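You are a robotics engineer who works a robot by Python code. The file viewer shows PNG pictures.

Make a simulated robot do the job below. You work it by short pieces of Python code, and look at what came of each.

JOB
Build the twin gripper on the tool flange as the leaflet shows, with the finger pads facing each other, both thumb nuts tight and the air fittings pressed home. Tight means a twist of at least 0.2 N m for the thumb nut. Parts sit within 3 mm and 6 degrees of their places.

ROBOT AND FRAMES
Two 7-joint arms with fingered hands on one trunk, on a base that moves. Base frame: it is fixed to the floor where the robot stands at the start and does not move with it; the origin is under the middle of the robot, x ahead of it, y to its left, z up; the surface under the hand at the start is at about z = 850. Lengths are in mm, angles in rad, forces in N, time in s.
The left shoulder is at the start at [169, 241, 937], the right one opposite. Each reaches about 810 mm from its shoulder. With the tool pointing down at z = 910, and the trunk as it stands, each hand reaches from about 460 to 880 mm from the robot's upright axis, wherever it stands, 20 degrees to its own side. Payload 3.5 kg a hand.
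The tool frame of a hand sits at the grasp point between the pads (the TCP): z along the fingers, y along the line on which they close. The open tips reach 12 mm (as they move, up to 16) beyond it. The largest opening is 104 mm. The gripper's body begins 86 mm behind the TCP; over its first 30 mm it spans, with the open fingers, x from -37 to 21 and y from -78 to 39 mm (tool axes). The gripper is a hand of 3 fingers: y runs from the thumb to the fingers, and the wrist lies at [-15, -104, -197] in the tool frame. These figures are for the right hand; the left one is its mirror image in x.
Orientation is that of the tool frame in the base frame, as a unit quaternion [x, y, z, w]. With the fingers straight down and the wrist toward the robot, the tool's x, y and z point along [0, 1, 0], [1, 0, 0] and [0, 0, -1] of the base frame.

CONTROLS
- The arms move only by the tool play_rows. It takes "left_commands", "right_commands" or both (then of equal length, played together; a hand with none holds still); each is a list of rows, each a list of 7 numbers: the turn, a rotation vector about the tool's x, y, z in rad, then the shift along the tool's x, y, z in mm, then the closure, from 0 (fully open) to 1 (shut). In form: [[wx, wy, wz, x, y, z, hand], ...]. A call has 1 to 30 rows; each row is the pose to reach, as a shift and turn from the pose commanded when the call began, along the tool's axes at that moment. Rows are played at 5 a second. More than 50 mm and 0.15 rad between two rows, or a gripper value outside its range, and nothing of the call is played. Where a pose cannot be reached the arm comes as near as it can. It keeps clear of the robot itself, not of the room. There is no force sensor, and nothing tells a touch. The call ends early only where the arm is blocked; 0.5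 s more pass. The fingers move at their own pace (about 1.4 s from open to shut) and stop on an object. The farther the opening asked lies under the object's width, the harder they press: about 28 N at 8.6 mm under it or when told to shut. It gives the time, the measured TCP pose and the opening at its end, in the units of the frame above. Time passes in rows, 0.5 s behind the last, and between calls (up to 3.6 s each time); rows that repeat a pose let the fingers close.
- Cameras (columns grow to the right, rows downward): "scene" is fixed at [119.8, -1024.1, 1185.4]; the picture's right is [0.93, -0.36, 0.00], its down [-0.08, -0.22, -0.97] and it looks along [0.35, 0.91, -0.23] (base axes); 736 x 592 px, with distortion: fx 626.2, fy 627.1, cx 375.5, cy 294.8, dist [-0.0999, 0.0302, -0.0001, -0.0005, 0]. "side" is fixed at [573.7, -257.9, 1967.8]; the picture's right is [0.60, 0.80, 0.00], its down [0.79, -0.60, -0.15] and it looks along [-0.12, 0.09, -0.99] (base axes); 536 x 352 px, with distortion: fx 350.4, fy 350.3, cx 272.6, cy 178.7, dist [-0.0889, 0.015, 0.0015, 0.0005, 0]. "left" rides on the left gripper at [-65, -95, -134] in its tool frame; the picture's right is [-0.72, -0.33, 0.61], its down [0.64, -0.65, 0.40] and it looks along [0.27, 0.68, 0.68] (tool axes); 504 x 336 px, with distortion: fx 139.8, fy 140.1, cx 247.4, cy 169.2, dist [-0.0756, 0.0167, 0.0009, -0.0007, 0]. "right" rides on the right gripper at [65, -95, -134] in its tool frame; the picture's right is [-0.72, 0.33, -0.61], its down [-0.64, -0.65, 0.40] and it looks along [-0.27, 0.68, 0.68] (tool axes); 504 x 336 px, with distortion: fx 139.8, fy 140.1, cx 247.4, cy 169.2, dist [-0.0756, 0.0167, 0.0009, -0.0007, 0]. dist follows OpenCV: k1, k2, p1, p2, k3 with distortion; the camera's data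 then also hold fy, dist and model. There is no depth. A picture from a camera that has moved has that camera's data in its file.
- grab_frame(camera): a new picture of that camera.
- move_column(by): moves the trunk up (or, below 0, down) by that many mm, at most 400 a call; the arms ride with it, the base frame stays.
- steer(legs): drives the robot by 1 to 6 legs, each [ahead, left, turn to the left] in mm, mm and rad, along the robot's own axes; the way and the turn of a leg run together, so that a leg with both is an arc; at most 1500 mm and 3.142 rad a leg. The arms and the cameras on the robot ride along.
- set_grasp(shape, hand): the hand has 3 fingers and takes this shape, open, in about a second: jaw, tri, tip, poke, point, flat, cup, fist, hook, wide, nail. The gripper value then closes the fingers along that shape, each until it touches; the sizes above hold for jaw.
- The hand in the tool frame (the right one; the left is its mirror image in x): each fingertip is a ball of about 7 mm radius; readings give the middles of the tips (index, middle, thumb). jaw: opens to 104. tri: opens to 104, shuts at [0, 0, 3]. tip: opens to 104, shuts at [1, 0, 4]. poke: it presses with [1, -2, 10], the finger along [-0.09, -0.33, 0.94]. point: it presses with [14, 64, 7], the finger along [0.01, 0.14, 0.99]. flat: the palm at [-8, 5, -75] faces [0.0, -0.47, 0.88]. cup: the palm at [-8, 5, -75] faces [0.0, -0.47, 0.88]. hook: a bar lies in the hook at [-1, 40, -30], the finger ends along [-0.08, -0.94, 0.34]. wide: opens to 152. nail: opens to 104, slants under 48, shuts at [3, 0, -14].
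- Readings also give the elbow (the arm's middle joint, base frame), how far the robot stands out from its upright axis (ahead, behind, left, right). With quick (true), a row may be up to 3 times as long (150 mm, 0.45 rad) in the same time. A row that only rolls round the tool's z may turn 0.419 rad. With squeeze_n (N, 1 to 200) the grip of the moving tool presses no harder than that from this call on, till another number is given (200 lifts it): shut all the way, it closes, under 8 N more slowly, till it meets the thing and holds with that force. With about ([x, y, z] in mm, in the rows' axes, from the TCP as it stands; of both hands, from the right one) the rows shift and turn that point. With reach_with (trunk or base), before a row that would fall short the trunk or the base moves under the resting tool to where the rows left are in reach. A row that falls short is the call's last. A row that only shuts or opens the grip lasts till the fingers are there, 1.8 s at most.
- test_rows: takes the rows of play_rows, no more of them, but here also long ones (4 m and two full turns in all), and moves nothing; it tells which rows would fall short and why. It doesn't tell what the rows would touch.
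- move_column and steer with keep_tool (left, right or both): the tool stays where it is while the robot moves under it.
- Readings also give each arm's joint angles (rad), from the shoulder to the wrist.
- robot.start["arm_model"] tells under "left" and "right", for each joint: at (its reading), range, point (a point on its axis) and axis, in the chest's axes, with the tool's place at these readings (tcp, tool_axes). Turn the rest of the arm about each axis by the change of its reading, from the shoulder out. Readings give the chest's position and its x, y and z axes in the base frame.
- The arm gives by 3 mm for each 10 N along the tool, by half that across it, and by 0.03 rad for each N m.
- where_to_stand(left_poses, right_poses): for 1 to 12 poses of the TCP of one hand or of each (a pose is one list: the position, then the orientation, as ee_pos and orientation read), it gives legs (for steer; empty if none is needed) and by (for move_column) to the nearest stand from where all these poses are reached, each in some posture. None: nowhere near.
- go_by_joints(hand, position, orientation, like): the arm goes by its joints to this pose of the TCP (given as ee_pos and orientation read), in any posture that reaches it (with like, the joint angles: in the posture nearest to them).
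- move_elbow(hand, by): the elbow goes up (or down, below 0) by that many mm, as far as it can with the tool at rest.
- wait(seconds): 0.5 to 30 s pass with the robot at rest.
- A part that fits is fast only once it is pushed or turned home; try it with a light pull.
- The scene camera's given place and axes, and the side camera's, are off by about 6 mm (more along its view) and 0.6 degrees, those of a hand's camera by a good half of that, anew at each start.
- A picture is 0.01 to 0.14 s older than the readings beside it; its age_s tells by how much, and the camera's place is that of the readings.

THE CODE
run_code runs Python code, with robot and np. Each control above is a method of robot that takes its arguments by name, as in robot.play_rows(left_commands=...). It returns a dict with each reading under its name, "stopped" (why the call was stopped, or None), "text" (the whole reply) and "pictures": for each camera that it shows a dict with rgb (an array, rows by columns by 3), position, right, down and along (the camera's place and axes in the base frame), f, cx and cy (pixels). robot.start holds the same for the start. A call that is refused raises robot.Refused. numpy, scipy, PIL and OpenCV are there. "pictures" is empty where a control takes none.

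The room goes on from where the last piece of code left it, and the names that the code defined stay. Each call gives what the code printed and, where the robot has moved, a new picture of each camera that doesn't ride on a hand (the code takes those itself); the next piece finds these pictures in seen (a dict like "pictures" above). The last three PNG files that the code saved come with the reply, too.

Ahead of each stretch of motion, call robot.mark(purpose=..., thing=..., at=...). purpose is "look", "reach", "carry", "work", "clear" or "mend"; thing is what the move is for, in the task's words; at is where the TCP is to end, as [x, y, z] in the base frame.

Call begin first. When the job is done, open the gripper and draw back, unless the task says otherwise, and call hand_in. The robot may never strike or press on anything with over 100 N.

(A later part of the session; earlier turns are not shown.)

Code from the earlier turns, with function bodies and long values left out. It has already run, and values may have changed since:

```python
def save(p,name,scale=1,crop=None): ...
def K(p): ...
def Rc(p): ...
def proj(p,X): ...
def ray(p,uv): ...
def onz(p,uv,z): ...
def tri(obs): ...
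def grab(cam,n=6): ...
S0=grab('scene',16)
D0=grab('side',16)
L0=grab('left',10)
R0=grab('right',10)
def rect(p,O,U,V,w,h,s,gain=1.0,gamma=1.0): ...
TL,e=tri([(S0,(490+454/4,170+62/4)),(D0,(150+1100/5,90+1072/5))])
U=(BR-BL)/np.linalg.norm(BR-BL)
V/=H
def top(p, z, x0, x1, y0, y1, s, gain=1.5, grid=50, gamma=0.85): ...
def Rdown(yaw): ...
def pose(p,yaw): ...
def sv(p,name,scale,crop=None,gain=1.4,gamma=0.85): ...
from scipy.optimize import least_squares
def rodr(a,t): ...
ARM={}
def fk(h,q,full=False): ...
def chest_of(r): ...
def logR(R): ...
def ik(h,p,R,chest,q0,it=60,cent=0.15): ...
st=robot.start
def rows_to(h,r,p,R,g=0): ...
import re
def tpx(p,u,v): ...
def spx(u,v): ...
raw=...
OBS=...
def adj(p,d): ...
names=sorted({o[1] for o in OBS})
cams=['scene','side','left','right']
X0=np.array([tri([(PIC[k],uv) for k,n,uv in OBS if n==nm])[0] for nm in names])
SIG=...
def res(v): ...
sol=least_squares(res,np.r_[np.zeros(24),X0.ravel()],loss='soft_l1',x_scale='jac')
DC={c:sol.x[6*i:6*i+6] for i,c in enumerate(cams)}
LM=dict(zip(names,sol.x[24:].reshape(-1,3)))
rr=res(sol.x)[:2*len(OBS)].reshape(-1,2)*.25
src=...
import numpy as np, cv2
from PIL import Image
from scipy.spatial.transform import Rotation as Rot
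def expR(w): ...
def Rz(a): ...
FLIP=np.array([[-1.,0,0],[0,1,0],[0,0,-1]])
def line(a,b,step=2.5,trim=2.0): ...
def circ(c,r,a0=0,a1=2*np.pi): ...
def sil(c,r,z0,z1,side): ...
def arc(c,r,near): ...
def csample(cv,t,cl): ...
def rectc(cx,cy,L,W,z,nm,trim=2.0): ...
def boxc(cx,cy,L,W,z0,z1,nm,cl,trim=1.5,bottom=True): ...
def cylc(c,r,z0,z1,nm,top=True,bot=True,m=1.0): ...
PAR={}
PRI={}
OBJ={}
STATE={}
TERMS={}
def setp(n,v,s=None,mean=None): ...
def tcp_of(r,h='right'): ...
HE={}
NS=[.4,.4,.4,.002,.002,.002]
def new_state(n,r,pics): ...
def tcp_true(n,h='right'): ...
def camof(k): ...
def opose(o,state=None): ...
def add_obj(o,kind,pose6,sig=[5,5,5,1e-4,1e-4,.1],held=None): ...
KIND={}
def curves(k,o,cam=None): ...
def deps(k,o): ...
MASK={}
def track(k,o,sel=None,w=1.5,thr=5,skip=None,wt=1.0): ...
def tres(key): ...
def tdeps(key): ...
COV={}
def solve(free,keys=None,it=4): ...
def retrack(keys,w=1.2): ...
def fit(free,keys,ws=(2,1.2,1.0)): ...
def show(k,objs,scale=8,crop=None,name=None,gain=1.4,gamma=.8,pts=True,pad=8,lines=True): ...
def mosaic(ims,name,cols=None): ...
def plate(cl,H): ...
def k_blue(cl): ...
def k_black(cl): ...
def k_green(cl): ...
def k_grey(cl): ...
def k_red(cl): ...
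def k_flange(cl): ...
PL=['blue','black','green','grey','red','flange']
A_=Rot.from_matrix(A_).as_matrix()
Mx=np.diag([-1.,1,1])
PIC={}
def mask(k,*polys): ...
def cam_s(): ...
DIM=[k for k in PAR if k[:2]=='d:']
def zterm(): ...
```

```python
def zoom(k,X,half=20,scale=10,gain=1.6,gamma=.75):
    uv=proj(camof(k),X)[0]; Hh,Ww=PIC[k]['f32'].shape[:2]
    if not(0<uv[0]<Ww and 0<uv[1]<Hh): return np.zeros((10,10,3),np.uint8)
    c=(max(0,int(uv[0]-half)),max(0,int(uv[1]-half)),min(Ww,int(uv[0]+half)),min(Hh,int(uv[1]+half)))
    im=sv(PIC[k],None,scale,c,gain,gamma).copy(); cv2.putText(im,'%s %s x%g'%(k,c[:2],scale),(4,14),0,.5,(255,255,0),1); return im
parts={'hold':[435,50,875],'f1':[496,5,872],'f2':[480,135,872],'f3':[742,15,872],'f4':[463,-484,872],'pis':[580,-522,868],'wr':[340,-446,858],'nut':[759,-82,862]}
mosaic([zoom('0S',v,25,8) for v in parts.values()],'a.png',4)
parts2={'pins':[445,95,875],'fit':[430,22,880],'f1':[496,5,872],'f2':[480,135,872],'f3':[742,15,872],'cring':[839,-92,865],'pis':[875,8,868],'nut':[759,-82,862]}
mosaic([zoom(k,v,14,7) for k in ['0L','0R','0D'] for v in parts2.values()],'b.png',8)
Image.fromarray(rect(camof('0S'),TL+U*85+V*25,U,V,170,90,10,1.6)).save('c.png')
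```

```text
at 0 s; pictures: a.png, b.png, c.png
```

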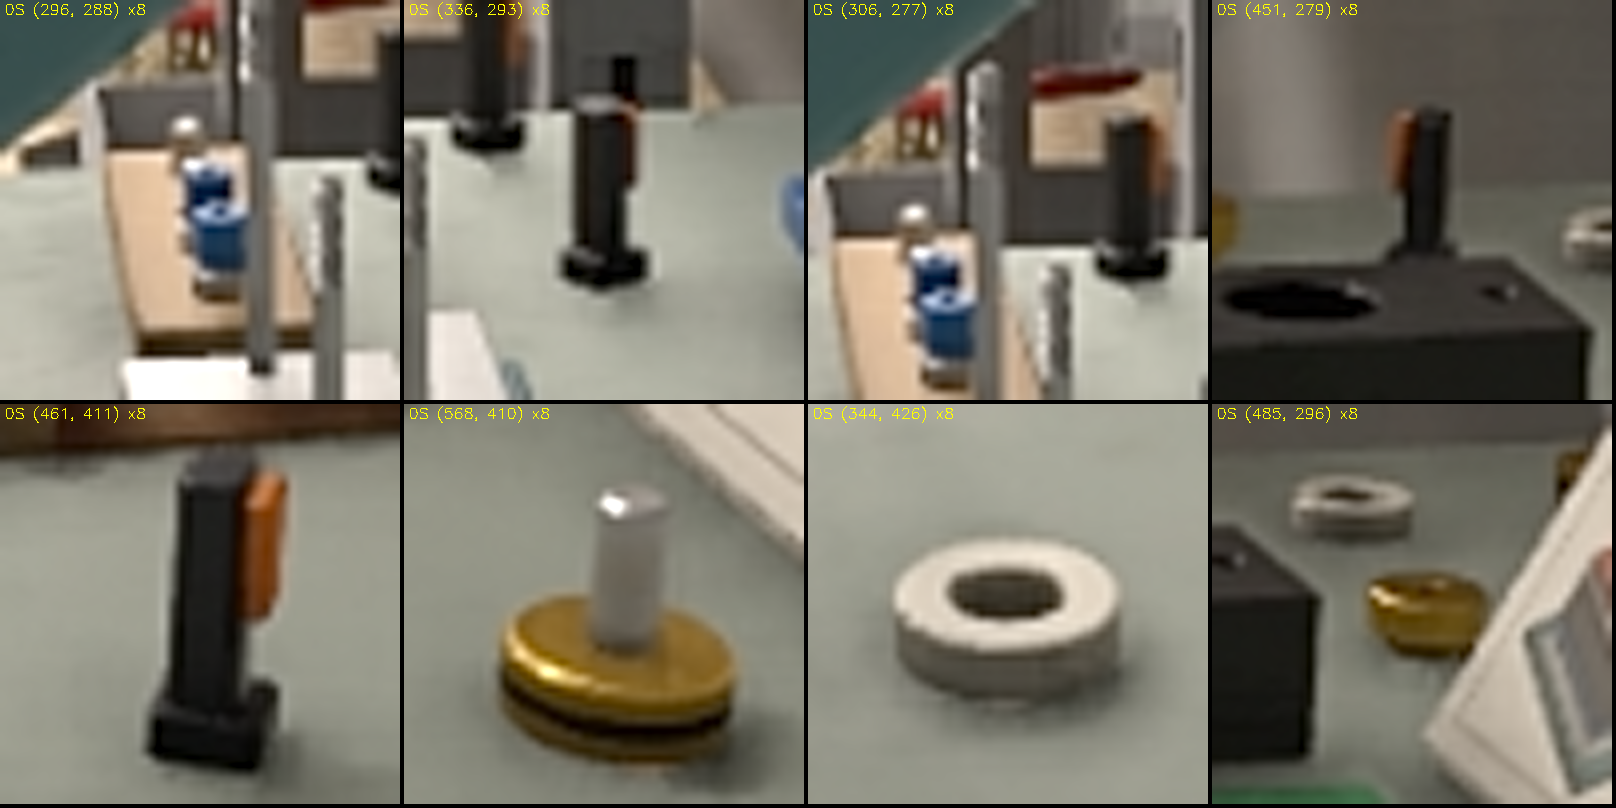

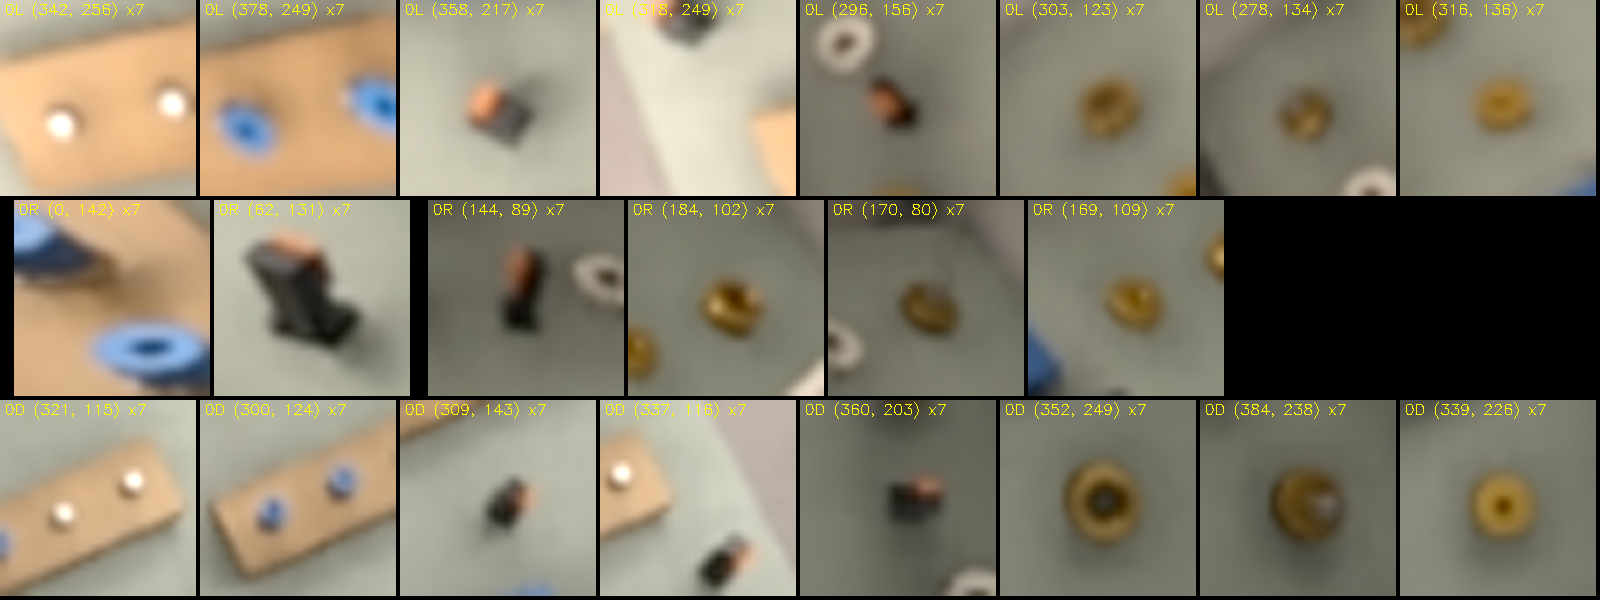

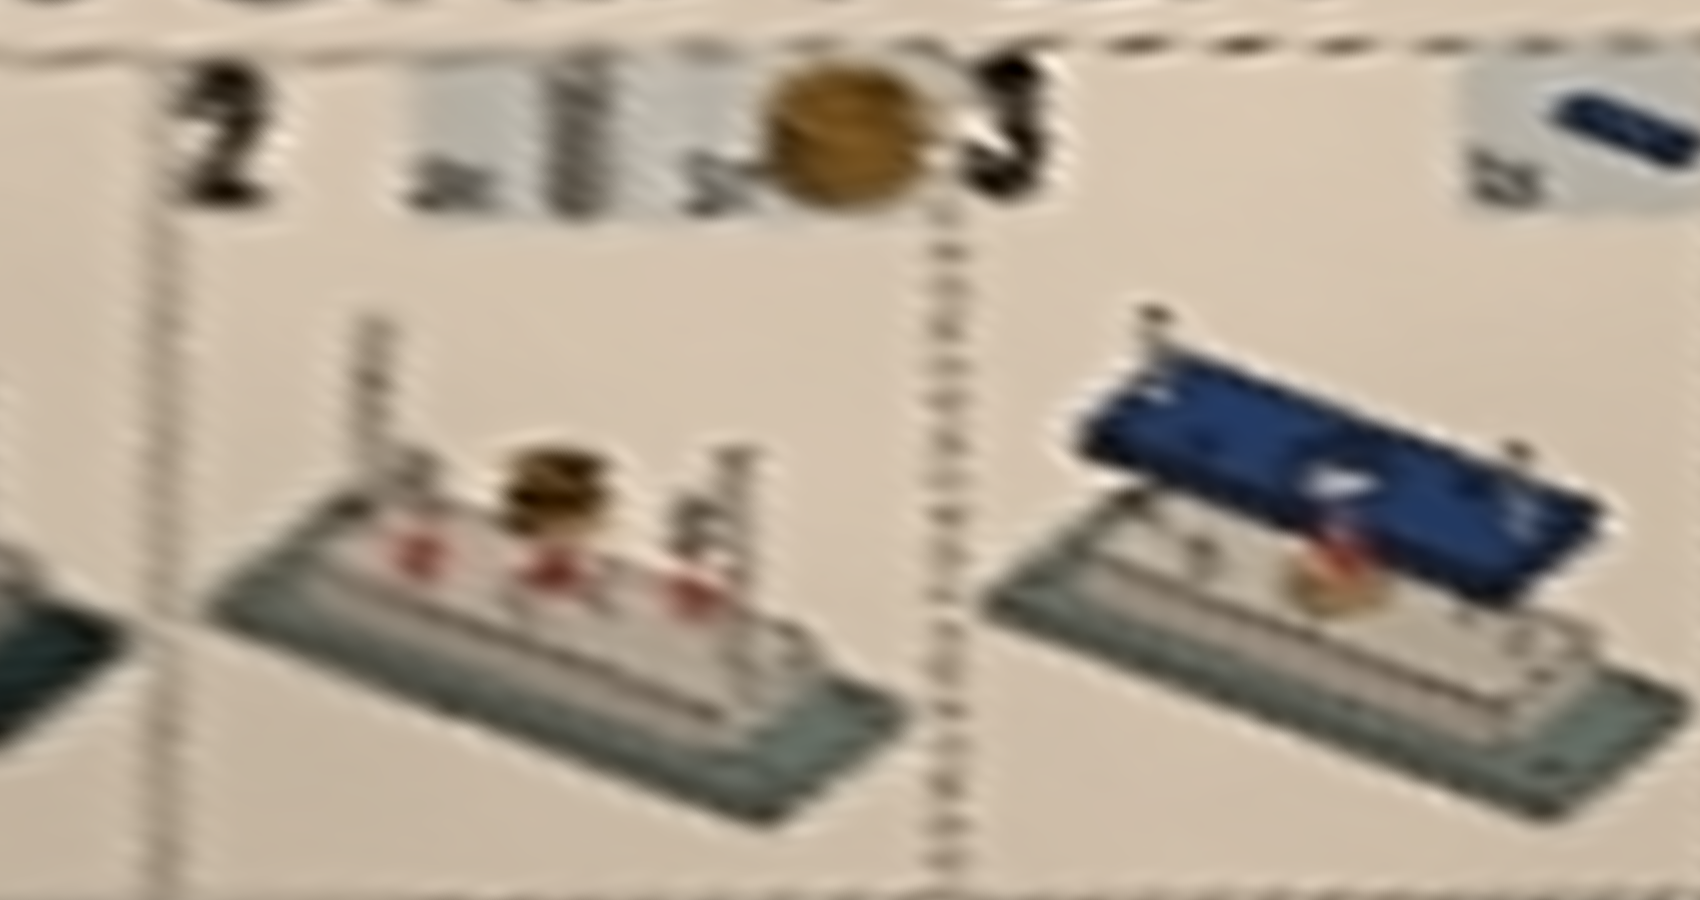

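```python
cS,cD,cL,cR=[camof(k) for k in ['0S','0D','0L','0R']]
def vline(o1,o2):
    A=[];b=[]
    for c,uv in (o1,o2):
        d=ray(c,uv)[0]; n=np.array([-d[1],d[0]]); A.append(n); b.append(n@c['position'][:2])
    return np.linalg.solve(A,b)
print('front post',vline((cS,(798/2.2,640/2.2)),(cD,(1480/3,135/3))),'back post',vline((cS,(1225/2.2,300/2.2)),(cD,(1500/3,820/3))))
print('bench corners',onz(cD,[(1035/3,310/3),(1283/3,790/3),(478/3,603/3)],854.5).round(), onz(cS,[(638/2.2,1098/2.2)],854.5).round())
def zat(c,uv,xy): d=ray(c,uv)[0]; t=np.linalg.norm(np.array(xy)-c['position'][:2])/np.linalg.norm(d[:2]); return c['position']+t*d
bp=vline((cS,(1225/2.2,300/2.2)),(cD,(1500/3,820/3)))
for v in [110,155,558,600]: print(zat(cS,(1200/2.2,v/2.2),bp).round())
def zp(crop,u,v,s,ox=0,oy=0): return np.array([crop[0]+(u-ox+.5)/s-.5,crop[1]+(v-oy+.5)/s-.5])
print('pinL',onz(cL,[zp((342,256),61,125,7)],878),onz(cD,[zp((321,115),133,481,7,0,400)],878))
print('pinR',onz(cL,[zp((342,256),172,104,7)],878),onz(cD,[zp((321,115),64,513,7,0,400)],878))
print('pin top',tri([(cS,zp((296,288),186,125,8)),(cL,zp((342,256),61,125,7))]))
print('f2',tri([(cS,zp((306,277),1128,118,8,808)),(cD,zp((337,116),735,548,7,600,400))]))
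print('pis far',tri([(cS,(294+1325/5.5,276+97/5.5)),(cD,zp((384,238),1327,503,7,1200,400))]))
print('holder',onz(cL,np.array([(1022,798),(1222,753),(1270,817),(1040,852)])/3-.33,866).round(1),onz(cD,np.array([(966,150),(988,205),(785,296),(757,243)])/5+[149.6,89.6],866).round(1))
print('holder z',tri([(cS,zp((296,288),140,332,8)),(cL,np.array([1270,817])/3-.33)]))
```

```text
front post [564.093 181.513] back post [946.989  64.634]
bench corners [[ 393.  184.  854.]
 [ 963.   63.  854.]
 [ 285. -498.  854.]] [[ 238. -502.  854.]]
[ 922.   84. 1370.]
[ 923.   82. 1330.]
[940.  70. 954.]
[942.  68. 912.]
pinL [[445.9   111.384 878.   ]] [[446.411 111.579 878.   ]]
pinR [[438.264  76.48  878.   ]] [[439.     76.374 878.   ]]
pin top (array([446.637, 111.025, 878.884]), [0.7, 0.7])
f2 (array([506.957, 125.578, 894.153]), [0.2, 0.2])
pis far (array([876.302,  11.401, 884.193]), [0.5, 0.5])
holder [[467.7 123.1 866. ]
 [437.4 -20.6 866. ]
 [400.8 -11.4 866. ]
 [431.1 135.9 866. ]] [[434.1 138.3 866. ]
 [471.8 126.1 866. ]
 [439.3 -17.6 866. ]
 [400.5 -10.2 866. ]]
holder z (array([400.822, -11.385, 866.415]), [0.1, 0.1])
at 0 s; pictures: none, as the robot has not moved
```

```python
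B=-0.218; ea=np.array([np.cos(B),np.sin(B),0]); eb=np.array([-np.sin(B),np.cos(B),0]); ez=np.array([0,0,1.])
def chest_model(bx,by,th,h):
    sx=np.interp(h,[0,50,100,150,250,450,600],[169,152,135,119,88,48,25]); pit=np.arcsin(np.clip((sx-20)/355,0,1))
    R=Rz(th)@expR([0,pit,0]); sh=np.array([bx,by,0])+Rz(th)@[sx,0,937+h]; return sh-R@[20,0,0],R
def wrist(h,p,yaw): return np.array(p)+Rdown(yaw)@[15 if h=='left' else -15,-104,-197]
def shoulder(h,ch): return ch[0]+ch[1]@[20,240.5 if h=='left' else -240.5,0]
qq=np.array(st['left_joint angles']); 
for q4 in [0.035,.3,.6,2.0,2.3,2.513]:
    qq[3]=q4; pts=fk('left',qq,True)[2]; print(q4,np.linalg.norm(pts[5]-pts[1]).round())
F=np.array([385.7,-170.3,0]); d=np.pi/2
T={'Flo':(F+[0,0,888],[B]),'Fhi':(F+[0,0,1000],[B]),'Ffin':(F+[0,0,975],[B-d]),
'blue':([611,-48,872],[B-d]),'black':([594,-130,890],[B-d]),'green':([580,-204,866],[B-d]),'grey':([558,-293,872],[B-d]),'red':([544,-373,868],[B-d]),
'cring':([839,-92,862],None),'pisF':([876,11,878],None),'wrF':([802,15,860],None),'nutR':([759,-82,862],None),'pin':([446,111,875],None),'fit':([425,5,882],None),
'pisR':([581,-522,878],None),'wrR':([340,-446,860],None),'f4':([463,-484,885],None)}
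def dist(h,ch,t):
    p,ys=T[t]; s=shoulder(h,ch)
    if ys is None: ys=np.arange(-2.2,1.2,.1) 
    elif h=='right' and t not in('Flo','Fhi'): ys=[y+np.pi for y in ys]
    D=np.array([np.linalg.norm(wrist(h,p,y)-s) for y in ys]); return D[np.argmin(np.abs(D-400))]
for stand in [(0,0,-.6),(-20,-60,-.6),(0,-60,-.6),(0,-30,-.75),(30,-30,-.9),(30,0,-.9),(50,0,-1.0)]:
    print(stand)
    for hh in [100,200,300]:
        ch=chest_model(*stand,hh); print('  ',hh,shoulder('left',ch).round(),' '.join('%s:%d'%(t,dist('left',ch,t)) for t in T),'| R',' '.join('%s:%d'%(t,dist('right',ch,t)) for t in ['Flo','red','pisR','f4']))
```

```text
0.035 581.0
0.3 582.0
0.6 571.0
2.0 362.0
2.3 290.0
2.513 235.0
(0, 0, -0.6)
   100 [ 247.  122. 1037.] Flo:262 Fhi:304 Ffin:294 blue:408 black:416 green:435 grey:471 red:519 cring:524 pisF:534 wrF:460 nutR:446 pin:281 fit:258 pisR:621 wrR:471 f4:540 | R Flo:328 red:596 pisR:550 f4:427
   200 [ 221.  140. 1137.] Flo:285 Fhi:287 Ffin:294 blue:441 black:447 green:471 grey:506 red:553 cring:560 pisF:565 wrF:495 nutR:483 pin:308 fit:289 pisR:651 wrR:499 f4:566 | R Flo:348 red:630 pisR:583 f4:459
   300 [ 200.  154. 1237.] Flo:336 Fhi:303 Ffin:324 blue:489 black:492 green:521 grey:553 red:599 cring:606 pisF:607 wrF:543 nutR:532 pin:360 fit:345 pisR:690 wrR:542 f4:605 | R Flo:391 red:673 pisR:626 f4:505
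(-20, -60, -0.6)
   100 [ 227.   62. 1037.] Flo:210 Fhi:259 Ffin:272 blue:422 black:417 green:425 grey:449 red:489 cring:526 pisF:547 wrF:472 nutR:446 pin:319 fit:274 pisR:579 wrR:416 f4:491 | R Flo:371 red:598 pisR:549 f4:426
   200 [ 201.   80. 1137.] Flo:235 Fhi:237 Ffin:271 blue:453 black:447 green:461 grey:485 red:524 cring:560 pisF:576 wrF:505 nutR:482 pin:341 fit:302 pisR:609 wrR:446 f4:519 | R Flo:387 red:631 pisR:581 f4:457
   300 [ 180.   94. 1237.] Flo:293 Fhi:254 Ffin:301 blue:499 black:491 green:511 grey:532 red:571 cring:606 pisF:617 wrF:551 nutR:530 pin:388 fit:355 pisR:650 wrR:492 f4:560 | R Flo:425 red:673 pisR:623 f4:502
(0, -60, -0.6)
   100 [ 247.   62. 1037.] Flo:205 Fhi:255 Ffin:259 blue:402 black:398 green:407 grey:433 red:475 cring:506 pisF:527 wrF:452 nutR:427 pin:301 fit:255 pisR:569 wrR:412 f4:484 | R Flo:353 red:579 pisR:530 f4:407
   200 [ 221.   80. 1137.] Flo:229 Fhi:231 Ffin:254 blue:433 black:427 green:443 grey:468 red:510 cring:541 pisF:556 wrF:486 nutR:463 pin:323 fit:283 pisR:599 wrR:441 f4:511 | R Flo:369 red:612 pisR:562 f4:438
   300 [ 200.   94. 1237.] Flo:287 Fhi:247 Ffin:285 blue:480 black:473 green:494 grey:517 red:557 cring:588 pisF:598 wrF:533 nutR:512 pin:370 fit:337 pisR:640 wrR:487 f4:552 | R Flo:408 red:655 pisR:605 f4:484
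(0, -30, -0.75)
   100 [ 263.   54. 1037.] Flo:194 Fhi:247 Ffin:244 blue:386 black:381 green:389 grey:416 red:458 cring:489 pisF:511 wrF:436 nutR:410 pin:290 fit:240 pisR:554 wrR:401 f4:471 | R Flo:374 red:628 pisR:580 f4:457
   200 [ 240.   75. 1137.] Flo:220 Fhi:222 Ffin:237 blue:414 black:408 green:425 grey:451 red:494 cring:523 pisF:538 wrF:467 nutR:444 pin:307 fit:265 pisR:586 wrR:433 f4:500 | R Flo:389 red:659 pisR:610 f4:487
   300 [ 221.   93. 1237.] Flo:280 Fhi:238 Ffin:268 blue:460 black:454 green:476 grey:500 red:542 cring:568 pisF:578 wrF:513 nutR:493 pin:353 fit:319 pisR:628 wrR:481 f4:543 | R Flo:427 red:700 pisR:651 f4:530
(30, -30, -0.9)
   100 [ 302.   14. 1037.] Flo:155 Fhi:217 Ffin:200 blue:349 black:335 green:337 grey:360 red:402 cring:442 pisF:470 wrF:399 nutR:398 pin:279 fit:211 pisR:500 wrR:399 f4:420 | R Flo:379 red:640 pisR:593 f4:470
   200 [ 283.   38. 1137.] Flo:179 Fhi:181 Ffin:181 blue:371 black:358 green:371 grey:395 red:438 cring:472 pisF:492 wrF:422 nutR:399 pin:286 fit:227 pisR:533 wrR:400 f4:450 | R Flo:391 red:670 pisR:621 f4:498
   300 [ 267.   58. 1237.] Flo:245 Fhi:196 Ffin:213 blue:416 black:404 green:424 grey:447 red:489 cring:518 pisF:531 wrF:467 nutR:444 pin:327 fit:281 pisR:578 wrR:442 f4:496 | R Flo:426 red:709 pisR:661 f4:540
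(30, 0, -0.9)
   100 [ 302.   44. 1037.] Flo:183 Fhi:238 Ffin:214 blue:347 black:341 green:349 grey:378 red:424 cring:449 pisF:471 wrF:398 nutR:401 pin:261 fit:203 pisR:527 wrR:399 f4:448 | R Flo:370 red:650 pisR:603 f4:481
   200 [ 283.   68. 1137.] Flo:208 Fhi:210 Ffin:201 blue:372 black:365 green:384 grey:414 red:460 cring:480 pisF:495 wrF:424 nutR:402 pin:272 fit:223 pisR:559 wrR:420 f4:479 | R Flo:384 red:680 pisR:633 f4:509
   300 [ 267.   88. 1237.] Flo:269 Fhi:226 Ffin:232 blue:418 black:411 green:436 grey:464 red:510 cring:525 pisF:534 wrF:470 nutR:452 pin:317 fit:280 pisR:603 wrR:470 f4:523 | R Flo:422 red:719 pisR:672 f4:551
(50, 0, -1.0)
   100 [ 325.   16. 1037.] Flo:161 Fhi:222 Ffin:188 blue:326 black:313 green:317 grey:344 red:388 cring:420 pisF:447 wrF:399 nutR:400 pin:260 fit:189 pisR:492 wrR:397 f4:416 | R Flo:372 red:659 pisR:612 f4:490
   200 [ 308.   43. 1137.] Flo:184 Fhi:187 Ffin:165 blue:346 black:335 green:350 grey:378 red:424 cring:449 pisF:467 wrF:399 nutR:398 pin:263 fit:202 pisR:525 wrR:400 f4:447 | R Flo:384 red:688 pisR:640 f4:517
   300 [ 295.   64. 1237.] Flo:249 Fhi:201 Ffin:198 blue:391 black:380 green:404 grey:430 red:476 cring:494 pisF:505 wrF:443 nutR:421 pin:304 fit:258 pisR:570 wrR:445 f4:493 | R Flo:420 red:725 pisR:678 f4:558
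at 0 s; pictures: none, as the robot has not moved
```

```python
rng_=np.random.default_rng(0)
def best_ik(h,p,yaw,ch,n=8,R=None):
    out=[]; rg=ARM[h]['rng']
    for i in range(n):
        q0=np.array(st[h+'_joint angles'])*(1 if i else 1)+ (rng_.normal(0,.6,7) if i else 0); q0=np.clip(q0,rg[:,0],rg[:,1])
        q,e,m,pts=ik(h,p,Rdown(yaw) if R is None else R,ch,q0,50)
        if e<2: out.append((m.min(),q,pts[3],int(m.argmin())+1))
    out.sort(key=lambda a:-a[0]); return out
TL_=[('Flo',F+[0,0,888],B),('Fhi',F+[0,0,1000],B),('Fyaw-.6',F+[0,0,890],B-.6),('Ffin',F+[0,0,975],B-d),('blue',[611,-48,872],B-d),('red',[544,-373,868],B-d),('cring',[839,-92,862],-.4),('pisF',[876,11,878],-.35),('pin',[446,111,875],-1.2),('pin',[446,111,875],0),('fit',[425,5,882],-1.2),('f2',[507,125,885],-1.6),('f2',[507,125,885],-1.0)]
for stand in [(0,0,-.6,130),(-20,10,-.65,180)]:
    ch=chest_model(*stand); print(stand,shoulder('left',ch).round())
    for n,p,y in TL_:
        o=best_ik('left',p,y,ch,5)
        print('  ',n,y,int(np.linalg.norm(wrist('left',p,y)-shoulder('left',ch))),len(o),*([round(o[0][0],2),'j%d'%o[0][3],o[0][1].round(2),o[0][2].round()] if o else []))
```

```text
(0, 0, -0.6, 130) [ 239.  128. 1067.]
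   Flo -0.218 265 4 0.12 j4 [ 2.32  0.28 -1.84  2.4   1.35 -1.66  2.46] [ 496.   22. 1189.]
   Fhi -0.218 295 5 0.23 j4 [ 2.56  0.37 -1.64  2.28  1.67 -1.7   2.21] [ 473.   69. 1251.]
   Fyaw-.6 -0.818 229 0
   Ffin -1.7887963267948965 290 4 0.22 j4 [ 1.92  0.82 -1.2   2.3   1.66 -1.24  0.34] [ 539.  169. 1088.]
   blue -1.7887963267948965 416 3 0.73 j6 [ 1.37  1.19 -0.92  1.75  1.84 -1.28 -0.72] [ 496.  280. 1017.]
   red -1.7887963267948965 527 5 0.61 j2 [ 1.67  0.21 -1.18  1.08  1.48 -1.18 -0.42] [ 505.   -9. 1018.]
   cring -0.4 535 4 0.91 j6 [ 1.7   0.75 -1.24  1.01  1.07 -1.09  0.48] [ 540.  148. 1035.]
   pisF -0.35 548 5 0.86 j4 [ 1.68  0.88 -1.11  0.89  1.13 -1.1   0.24] [ 535.  186. 1039.]
   pin -1.2 202 0
   pin 0 102 0
   fit -1.2 163 0
   f2 -1.6 303 3 0.27 j4 [-0.42  1.06  1.08  2.25  1.87 -1.53 -0.67] [334. 396. 963.]
   f2 -1.0 243 2 0.03 j4 [ 1.71  2.16 -1.41  2.48  1.7  -0.87 -0.09] [ 274.  427. 1095.]
(-20, 10, -0.65, 180) [ 213.  135. 1117.]
   Flo -0.218 280 1 0.17 j4 [ 2.07  0.39 -1.91  2.34  1.11 -1.71  2.39] [ 492.   34. 1176.]
   Fhi -0.218 289 3 0.21 j4 [ 2.4   0.43 -1.78  2.3   1.48 -1.66  2.23] [ 467.   69. 1268.]
   Fyaw-.6 -0.818 248 5 0.05 j4 [ 1.79  0.7  -1.66  2.46  0.81 -1.55  1.63] [ 515.  121. 1104.]
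   Ffin -1.7887963267948965 299 5 0.25 j4 [ 1.74  0.91 -1.26  2.26  1.55 -1.16  0.23] [ 511.  186. 1109.]
   blue -1.7887963267948965 446 3 0.85 j6 [ 1.34  1.18 -1.09  1.6   1.87 -1.16 -0.87] [ 478.  273. 1065.]
   red -1.7887963267948965 553 4 0.58 j2 [ 1.55  0.18 -1.11  0.84  1.46 -1.14 -0.62] [ 463.  -21. 1048.]
   cring -0.4 566 5 0.65 j4 [ 1.57  0.64 -1.11  0.68  1.03 -0.97  0.3 ] [ 510.  108. 1063.]
   pisF -0.35 576 5 0.46 j4 [ 1.6   0.73 -1.02  0.49  1.13 -0.96  0.02] [ 513.  136. 1078.]
   pin -1.2 228 0
   pin 0 137 0
   fit -1.2 194 0
   f2 -1.6 327 5 0.37 j4 [-0.42  1.01  0.91  2.15  1.74 -1.46 -0.78] [315. 393. 996.]
   f2 -1.0 267 5 0.12 j4 [ 1.45  2.09 -1.48  2.39  1.55 -0.63 -0.05] [ 289.  424. 1165.]
at 0 s; pictures: none, as the robot has not moved
```

```python
TR_=[('Flo',F+[0,0,888],B),('Fhi',F+[0,0,1000],B),('Fyaw.6',F+[0,0,900],B+.6),('Ffin',F+[0,0,1010],B+d),('blue',[611,-48,872],B+d),('red',[544,-373,868],B+d),('pin',[446,111,875],.6),('fit',[425,5,882],.4),('f2',[507,125,885],1.3),('pisR',[581,-522,878],-.2),('wrR',[340,-446,860],-.2),('wrR',[340,-446,860],1.2)]
def report(stand,TT,h='right'):
    ch=chest_model(*stand); print(stand,shoulder(h,ch).round())
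    for n,p,y in TT:
        o=best_ik(h,p,y,ch,4)
        print('  ',n,round(y,2),int(np.linalg.norm(wrist(h,p,y)-shoulder(h,ch))),len(o),*([round(o[0][0],2),'j%d'%o[0][3],o[0][1].round(2),o[0][2].round()] if o else []))
for stand in [(-10,-70,0,280),(-25,-50,0,220),(0,0,-.15,330)]: report(stand,TR_)
TB_=[('cring',[839,-92,862],.3),('pisF',[876,11,878],.4),('nutR',[759,-82,862],.3),('nutL',[698,55,862],.5)]
for stand in [(-10,-70,.9,280),(70,-20,.6,280)]: report(stand,TB_)
```

```text
(-10, -70, 0, 280) [  72. -310. 1217.]
   Flo -0.22 288 4 0.2 j4 [ 1.4   0.52 -1.78  2.31  0.51 -1.8   2.01] [ 329. -436. 1117.]
   Fhi -0.22 256 4 0.08 j4 [ 1.98  0.47 -1.87  2.43  1.04 -1.66  2.2 ] [ 347. -423. 1275.]
   Fyaw.6 0.38 267 4 0.12 j4 [ 0.72  0.66 -1.01  2.39  0.37 -1.56  0.88] [ 217. -477. 1010.]
   Ffin 1.35 308 4 0.29 j4 [ 1.41  0.9  -1.22  2.23  1.5  -1.12 -0.08] [ 272. -530. 1157.]
   blue 1.35 573 4 0.36 j2 [ 1.35 -0.04 -1.12  0.56  1.51 -1.06 -0.98] [ 354. -274. 1114.]
   red 1.35 516 4 0.77 j6 [ 1.12  0.83 -0.99  1.16  1.77 -1.24 -1.25] [ 261. -516. 1099.]
   pin 0.6 481 4 0.25 j2 [ 1.24 -0.15 -1.51  1.4   0.52 -1.23  1.01] [ 330. -238. 1076.]
   fit 0.4 395 4 0.56 j2 [ 1.28  0.16 -1.59  1.85  0.48 -1.44  1.32] [ 342. -329. 1081.]
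   f2 1.3 552 4 0.16 j2 [ 1.35 -0.24 -1.39  0.85  1.28 -0.89 -0.3 ] [ 338. -210. 1111.]
   pisR -0.2 475 4 1.08 j4 [ 1.16  1.12 -1.22  1.44  0.94 -0.82  0.7 ] [ 208. -570. 1139.]
   wrR -0.2 262 3 0.1 j4 [ 0.69  1.64 -1.3   2.41  0.19 -0.9   1.61] [  82. -613. 1215.]
   wrR 1.2 376 4 0.58 j4 [ 0.95  1.6  -1.36  1.94  2.12 -0.69 -1.32] [  89. -613. 1208.]
(-25, -50, 0, 220) [  72. -290. 1157.]
   Flo -0.22 255 4 0.08 j4 [ 1.75  0.57 -1.85  2.44  0.77 -1.74  2.11] [ 340. -430. 1140.]
   Fhi -0.22 248 4 0.05 j4 [ 2.21  0.58 -1.78  2.47  1.24 -1.63  2.09] [ 319. -432. 1260.]
   Fyaw.6 0.38 240 4 0.02 j4 [ 1.46  0.87 -1.49  2.5   0.69 -1.42  1.26] [ 277. -502. 1088.]
   Ffin 1.35 309 4 0.29 j4 [ 1.63  0.96 -1.2   2.22  1.71 -1.18 -0.11] [ 266. -522. 1137.]
   blue 1.35 555 3 0.51 j2 [ 1.46  0.11 -1.14  0.82  1.52 -1.14 -0.82] [ 363. -296. 1071.]
   red 1.35 508 3 0.67 j6 [ 1.27  0.9  -1.    1.22  1.82 -1.34 -1.2 ] [ 258. -512. 1068.]
   pin 0.6 451 4 0.33 j2 [ 1.5  -0.07 -1.55  1.57  0.71 -1.29  1.11] [ 358. -240. 1071.]
   fit 0.4 365 4 0.52 j4 [ 1.59  0.22 -1.65  1.99  0.7  -1.44  1.44] [ 366. -327. 1094.]
   f2 1.3 529 4 0.27 j2 [ 1.5  -0.13 -1.39  1.07  1.32 -0.98 -0.17] [ 357. -224. 1078.]
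   pisR -0.2 469 4 1.04 j4 [ 1.32  1.18 -1.2   1.47  1.06 -0.92  0.59] [ 201. -560. 1103.]
   wrR -0.2 242 4 0.03 j4 [ 1.02  1.82 -1.38  2.49  0.48 -0.84  1.4 ] [  42. -590. 1194.]
   wrR 1.2 368 4 0.54 j4 [-0.29  1.13  0.49  1.97  1.75 -1.33 -1.08] [  37. -569. 1043.]
(0, 0, -0.15, 330) [  35. -249. 1267.]
   Flo -0.22 317 4 0.32 j4 [ 0.95  0.63 -1.46  2.19  0.22 -1.62  1.54] [ 199. -430. 1088.]
   Fhi -0.22 269 4 0.13 j4 [ 1.61  0.63 -1.75  2.38  0.71 -1.65  1.85] [ 268. -440. 1233.]
   Fyaw.6 0.38 311 3 0.3 j4 [ 0.94  0.82 -1.37  2.22  0.44 -1.14  0.92] [ 169. -473. 1114.]
   Ffin 1.35 348 4 0.46 j4 [ 1.17  0.84 -1.11  2.06  1.53 -1.17 -0.43] [ 196. -484. 1163.]
   blue 1.35 609 0
   red 1.35 586 0
   pin 0.6 482 4 0.3 j2 [ 1.04 -0.1  -1.48  1.4   0.43 -1.12  0.81] [ 275. -224. 1083.]
   fit 0.4 406 4 0.62 j2 [ 1.06  0.22 -1.52  1.8   0.36 -1.28  1.07] [ 265. -321. 1084.]
   f2 1.3 562 4 0.11 j2 [ 1.34 -0.29 -1.67  0.73 -1.48  0.73  2.57] [ 309. -175. 1161.]
   pisR -0.2 550 4 0.84 j4 [ 1.18  0.77 -1.2   0.88  1.17 -0.67  0.19] [ 212. -468. 1155.]
   wrR -0.2 347 4 0.45 j4 [-0.15  0.51  0.26  2.07  0.52 -1.18  0.09] [ -37. -393. 1010.]
   wrR 1.2 461 3 0.87 j5 [ 0.61  1.25 -0.87  1.51  1.99 -1.01 -1.48] [  61. -535. 1171.]
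(-10, -70, 0.9, 280) [ 229. -155. 1217.]
   cring 0.3 538 4 0.95 j4 [ 1.07  1.28 -1.21  0.99  1.29 -0.62  0.46] [ 508. -256. 1154.]
   pisF 0.4 585 0
   nutR 0.3 463 4 1.01 j4 [ 0.99  1.49 -1.28  1.51  0.92 -0.64  1.03] [ 490. -306. 1187.]
   nutL 0.5 441 4 0.89 j4 [ 0.55  1.08 -0.48  1.63  0.66 -1.05  0.8 ] [ 482. -254. 1082.]
(70, -20, 0.6, 280) [ 273. -172. 1217.]
   cring 0.3 497 4 1.22 j4 [ 1.14  1.1  -1.21  1.3   0.96 -0.77  0.69] [ 533. -305. 1134.]
   pisF 0.4 547 4 0.87 j4 [ 1.33  0.76 -1.26  0.91  1.06 -0.8   0.45] [ 562. -203. 1129.]
   nutR 0.3 423 4 0.8 j4 [ 1.08  1.25 -1.27  1.72  0.73 -0.86  1.06] [ 513. -345. 1149.]
   nutL 0.5 409 4 0.73 j4 [ 1.02  0.95 -1.14  1.78  0.6  -1.1   1.02] [ 532. -274. 1095.]
at 0 s; pictures: none, as the robot has not moved
```

```python
LOG=[]; CMD={}; GRIP={'left':0.,'right':0.}
def brief(r,h='right'):
    p,R=tcp_of(r,h); s='t=%.1f stop=%s pos=%s yaw=%.3f tilt=%s gap=%.1f tips=%s\n  q=%s elbow=%s chest=%s base=%s'%(r['time'],r['stopped'],p,np.arctan2(R[1,1],R[0,1]),R[:2,2].round(4),r[h+'_finger_gap'],r[h+'_fingertips'],r[h+'_joint angles'],r[h+'_elbow'],r['chest position'],r['robot x, y, heading'])
    if h in CMD: s+='\n  read-cmd=%s rot=%s'%((p-CMD[h][0]).round(1),logR(R@CMD[h][1].T).round(4))
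    print(s)
    ex=[l for l in r['text'].split('\n') if not re.match(r'(time|left_|right_|trunk travel|robot x|stands out|chest )',l)]
    if ex: print('  TEXT:',' | '.join(ex))
robot.mark(purpose='reach',thing='dowel pin',at=[470,-384,1134])
r=robot.steer(legs=[[-20,-100,0]]); brief(r); brief(r,'left')
r=robot.move_column(by=250,keep_tool='both'); brief(r); brief(r,'left'); print(r['chest axes'],r['trunk travel left (down, up)'],r['stands out'])
last=r
def snap(n,cs=('right','scene','side'),N=6):
    new_state(n,last,{c:grab(c,N) for c in cs}); STATE[n]['cmd']=CMD.get('right')
    if 'right' in cs: print('cam-read',(STATE[n]['right'][0]-tcp_of(last)[0]).round(2),logR(STATE[n]['right'][1]@tcp_of(last)[1].T).round(4))
snap('1',('right','scene','side','left'))
sv(PIC['1R'],'a.png',3)
```

```text
t=1.4 stop=None pos=[ 470.2 -383.5 1133.9] yaw=-0.003 tilt=[-0.001 -0.001] gap=103.7 tips=[[6.6, 57.9, 3.5], [-10.8, 59.1, 4.3], [0.2, -58.9, 2.0]]
  q=[2.899, 0.857, -1.318, 1.557, 1.744, -2.011, 0.759] elbow=[276.4, -547.1, 1109.6] chest=[131.4, -99.0, 945.9] base=[-18.0, -97.4, -0.001]
t=1.4 stop=None pos=[ 549.6    4.9 1222.8] yaw=-0.000 tilt=[0.001 0.001] gap=103.6 tips=[[-6.4, 58.3, 2.9], [10.4, 59.6, 4.3], [-0.9, -59.1, 2.1]]
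  q=[2.936, -0.03, -1.127, 0.417, 1.285, -2.007, 0.449] elbow=[318.6, 108.4, 1185.4] chest=[131.4, -99.0, 945.9] base=[-18.0, -97.4, -0.001]
t=5.7 stop=None pos=[ 471.2 -383.5 1133.1] yaw=-0.003 tilt=[-0.003  0.   ] gap=103.7 tips=[[6.6, 57.9, 3.5], [-10.8, 59.1, 4.3], [0.2, -58.9, 2.0]]
  q=[2.201, 1.131, -1.672, 2.047, 1.401, -1.389, 0.932] elbow=[183.4, -602.2, 1263.5] chest=[29.4, -99.0, 1195.5] base=[-18.1, -97.9, -0.001]
t=5.7 stop=None pos=[ 551.4    5.1 1221.5] yaw=0.000 tilt=[0. 0.] gap=103.6 tips=[[-6.4, 58.3, 2.9], [10.4, 59.6, 4.3], [-0.9, -59.1, 2.1]]
  q=[2.033, 0.405, -1.279, 1.445, 1.258, -1.691, 0.979] elbow=[319.6, 232.8, 1291.7] chest=[29.4, -99.0, 1195.5] base=[-18.1, -97.9, -0.001]
[[0.9907, -0.0011, -0.136], [0.0011, 1.0, -0.0001], [0.136, -0.0001, 0.9907]] [-290.0, 464.0] [647.0, 240.0, 406.0, 568.0]
cam-read [-0.12 -0.41 -0.45] [-0.001 -0.002  0.002]
at 6 s; pictures: scene, side, a.png
```

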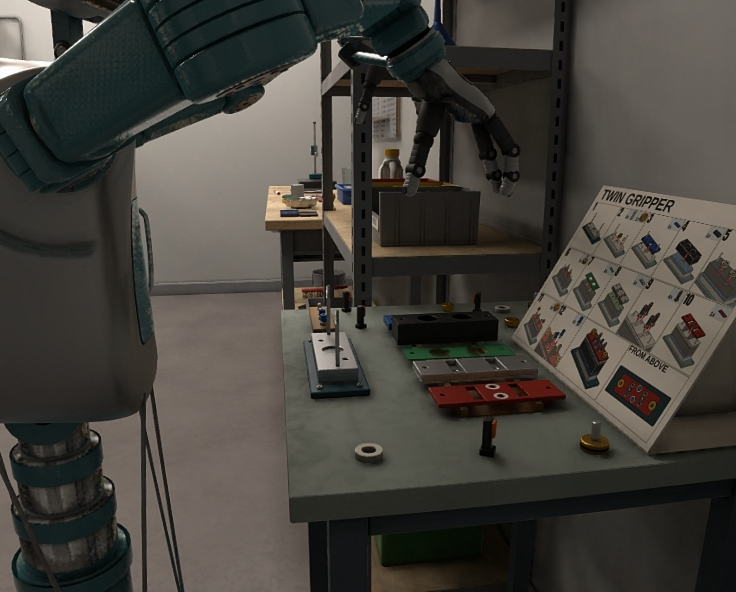

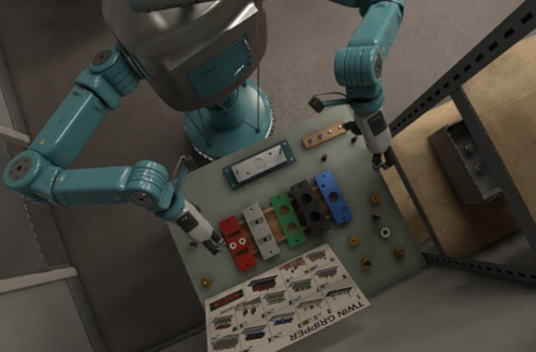

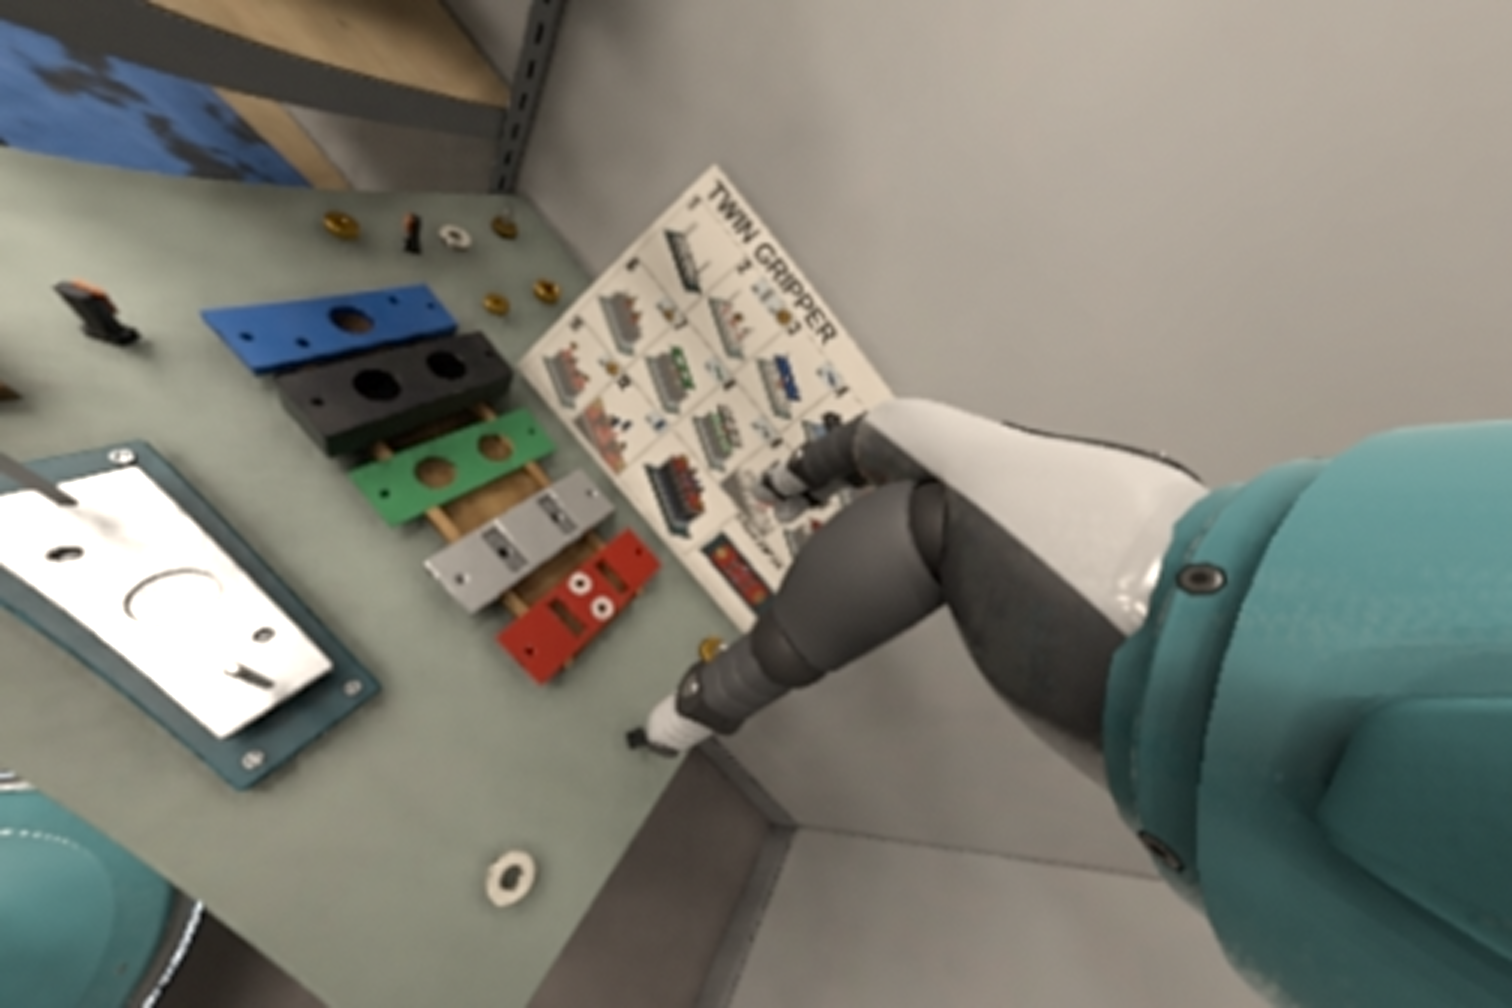

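```python
NS=[.38,.38,.38,.0012,.0012,.0012]
def new_state(n,r,pics):
    STATE[n]={h:tcp_of(r,h) for h in ['left','right']}; STATE[n]['r']={k:v for k,v in r.items() if k!='pictures'}
    for c,p in pics.items():
        if c in HE:
            R=Rot.from_matrix(Rc(p).T).as_matrix()@HE[c][1].T; p2=p['position']-R@HE[c][0]; p1,R1=STATE[n][c]; STATE[n]['camtcp']=(p2,R)
            STATE[n][c]=((p1+p2)/2,expR(logR(R@R1.T)/2)@R1)
        p['cam']=c;p['state']=n; PIC[n+c[0].upper() if c!='side' else n+'D']=p
    for h in ['left','right']: setp('n:%s:%s'%(n,h),np.zeros(6),NS)
for n in '01': new_state(n,STATE[n]['r'],{PIC[n+c]['cam']:PIC[n+c] for c in 'SDLR'})
def snap(n,cs=('right','scene'),N=6):
    new_state(n,last,{c:grab(c,N) for c in cs}); STATE[n]['cmd']=CMD.get('right')
    if 'right' in CMD: print('state',n,'est-cmd',(STATE[n]['right'][0]-CMD['right'][0]).round(2),logR(STATE[n]['right'][1]@CMD['right'][1].T).round(4))
ZT=854.6
setp('d:wring',[15,7.5,8],[1,1,1]); setp('d:piston',[15,10,4,30],[1,1,.7,2]); setp('d:nut',[14,13.5,2.6],[1,1.5,.5]); setp('d:cring',[16,14,9],[1.5,2,2]); setp('d:pin',[3.5,22],[.7,3]); setp('d:fit',[6.5,11,2.2],[1,2,.6])
setp('d:finger',[14,14,6,7,10,40,4,8,19,-1.5],[2,2,1.5,1.5,1.5,2,1.5,1.5,2,2])
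def k_wring(cl):
    ro,ri,H=PAR['d:wring']; d=cylc([0,0],ro,-H,0,'o'); d['in']=circ([0,0,0],ri); return d
def k_cring(cl):
    ro,H,ri=PAR['d:cring']; d=cylc([0,0],ro,-H,0,'o'); d['in']=circ([0,0,0],ri); return d
def k_nut(cl):
    ro,H,ri=PAR['d:nut']; d=cylc([0,0],ro,-H,0,'o'); d['in']=circ([0,0,0],ri); return d
def k_piston(cl):  # z=0 at rod top
    ro,H,rr,Ht=PAR['d:piston']; d=cylc([0,0],ro,-Ht,-Ht+H,'o'); d.update(cylc([0,0],rr,-Ht+H,0,'r',bot=False)); return d
def k_pin(cl):
    r,H=PAR['d:pin']; d=cylc([0,0],r,-11,0,'u',bot=False); d.update(cylc([0,0],r,-H,-11,'l',top=False)); return d
def k_fit(cl):
    r,H,ri=PAR['d:fit']; d=cylc([0,0],r,-H,0,'o'); d['in']=circ([0,0,0],ri); return d
def k_finger(cl):  # z=0 at top, pad toward +x, origin over the foot's middle
    fl,fw,fh,pl,pw,H,dl,dw,dh,po=PAR['d:finger']
    d=boxc(0,0,fl,fw,-H,-H+fh,'f',cl,1); d.update(boxc(po,0,pl,pw,-H+fh,0,'p',cl,1,bottom=False)); d.update({k:v for k,v in boxc(po+pl/2+dl/2,0,dl,dw,-1-dh,-1,'d',cl,1).items() if '-x' not in k}); return d
for k,f in dict(wring=k_wring,cring=k_cring,nut=k_nut,piston=k_piston,pin=k_pin,fit=k_fit,finger=k_finger).items(): KIND[k]=(f,['d:'+k])
RS=[3,3,3,1e-4,1e-4,1e-4]
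for o,kd,p in [('wrR','wring',LM['wr_n']),('wrF','wring',LM['wr_f']),('cring','cring',LM['cring']),('nutR','nut',LM['nut_r']),('nutL','nut',LM['nut_l']),('pisR','piston',LM['pis_r']),('pisF','piston',[877,11,885]),('pinL','pin',[447,111,878.5]),('pinR','pin',[439.5,76.2,878.5]),('fitR','fit',LM['fit_r']),('fitL','fit',LM['fit_l'])]:
    add_obj(o,kd,np.r_[np.array(p)+[-1,0.2,0],0,0,0],RS)
for o,p,y in [('f1',[495,5],0.35),('f2',[507,125],0.0),('f3',[742,15],2.3),('f4',[463,-484],-0.6)]: add_obj(o,'finger',np.r_[p,ZT+40,0,0,y],[4,4,2,1e-4,1e-4,.6])
def handmask(k,gap=104):
    mask(k,[(213,240),(226,224),(248,205),(258,185),(248,165),(252,150),(300,128),(504,128),(504,336),(370,336),(370,255),(310,205),(275,232),(245,247),(222,256),(213,250)])
handmask('1R')
for k in ['1R','1D','1L']:
    for o in PL:
        track(k,o,w=2,skip=('b|v|i|Bb|Bv|Bi|s[LR]' if k=='1D' else 'b|v|i|Bb|Bv|Bi|sR' if o!='black' else 'i'))
for k in [k for k in TERMS if k[0]=='0D']: del TERMS[k]
NST=lambda *ns:['n:%s:right'%n for n in ns]
fit(cam_s()+DIM+['o:'+o for o in PL]+NST('0','1')+['n:0:left','n:1:left'],list(TERMS))
for k in cam_s()+['o:'+o for o in PL]+NST('0','1'): print(k,PAR[k],COV[k].round(2))
SM=['wrR','wrF','cring','nutR','nutL','pisR','pisF','pinL','pinR','fitR','fitL','f1','f2','f3','f4']
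def vis(k,o):
    uv=proj(camof(k),PAR['o:'+o][:3])[0]; H_,W_=PIC[k]['f32'].shape[:2]; return 5<uv[0]<W_-5 and 5<uv[1]<H_-5
mosaic([show(k,[o],200,pad=5,gain=1.7) for o in ['f1','f2','f3','f4'] for k in ['0S','1D','0L','1L','0R','1R'] if vis(k,o)],'a.png',7)
sv(PIC['1L'],'b.png',3)
```

```text
cam:scene [ 1.104  0.392  1.942 -0.004  0.005 -0.004] [2.43 1.54 2.8  0.   0.   0.  ]
cam:side [ 2.75   5.334 -5.791 -0.003 -0.002  0.003] [3.19 3.03 2.79 0.   0.   0.  ]
cam:left [-2.04  -0.357  2.055 -0.006 -0.003  0.004] [1.65 1.52 1.71 0.   0.   0.  ]
cam:right [ 1.11   2.125 -1.937  0.002 -0.003 -0.004] [1.5  1.46 1.61 0.   0.   0.  ]
o:blue [610.985 -47.647 876.531   0.      0.     -0.216] [1.57 1.52 1.59 0.   0.   0.  ]
o:black [ 593.618 -129.646  900.504    0.       0.      -0.214] [1.51 1.47 1.55 0.   0.   0.  ]
o:green [ 579.606 -203.467  866.933    0.       0.      -0.245] [1.48 1.45 1.58 0.   0.   0.  ]
o:grey [ 557.739 -293.428  877.649    0.       0.      -0.212] [1.47 1.46 1.57 0.   0.   0.  ]
o:red [ 544.264 -373.62   870.179    0.       0.      -0.201] [1.49 1.51 1.58 0.   0.   0.  ]
o:flange [ 385.347 -170.558  882.486    0.       0.       1.355] [1.5  1.44 1.57 0.   0.   0.  ]
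n:0:right [ 0.204 -0.143  0.251  0.     0.     0.   ] [0.31 0.31 0.29 0.   0.   0.  ]
n:1:right [-0.232  0.113 -0.242 -0.    -0.    -0.   ] [0.31 0.31 0.29 0.   0.   0.  ]
at 6 s; pictures: a.png, b.png
```

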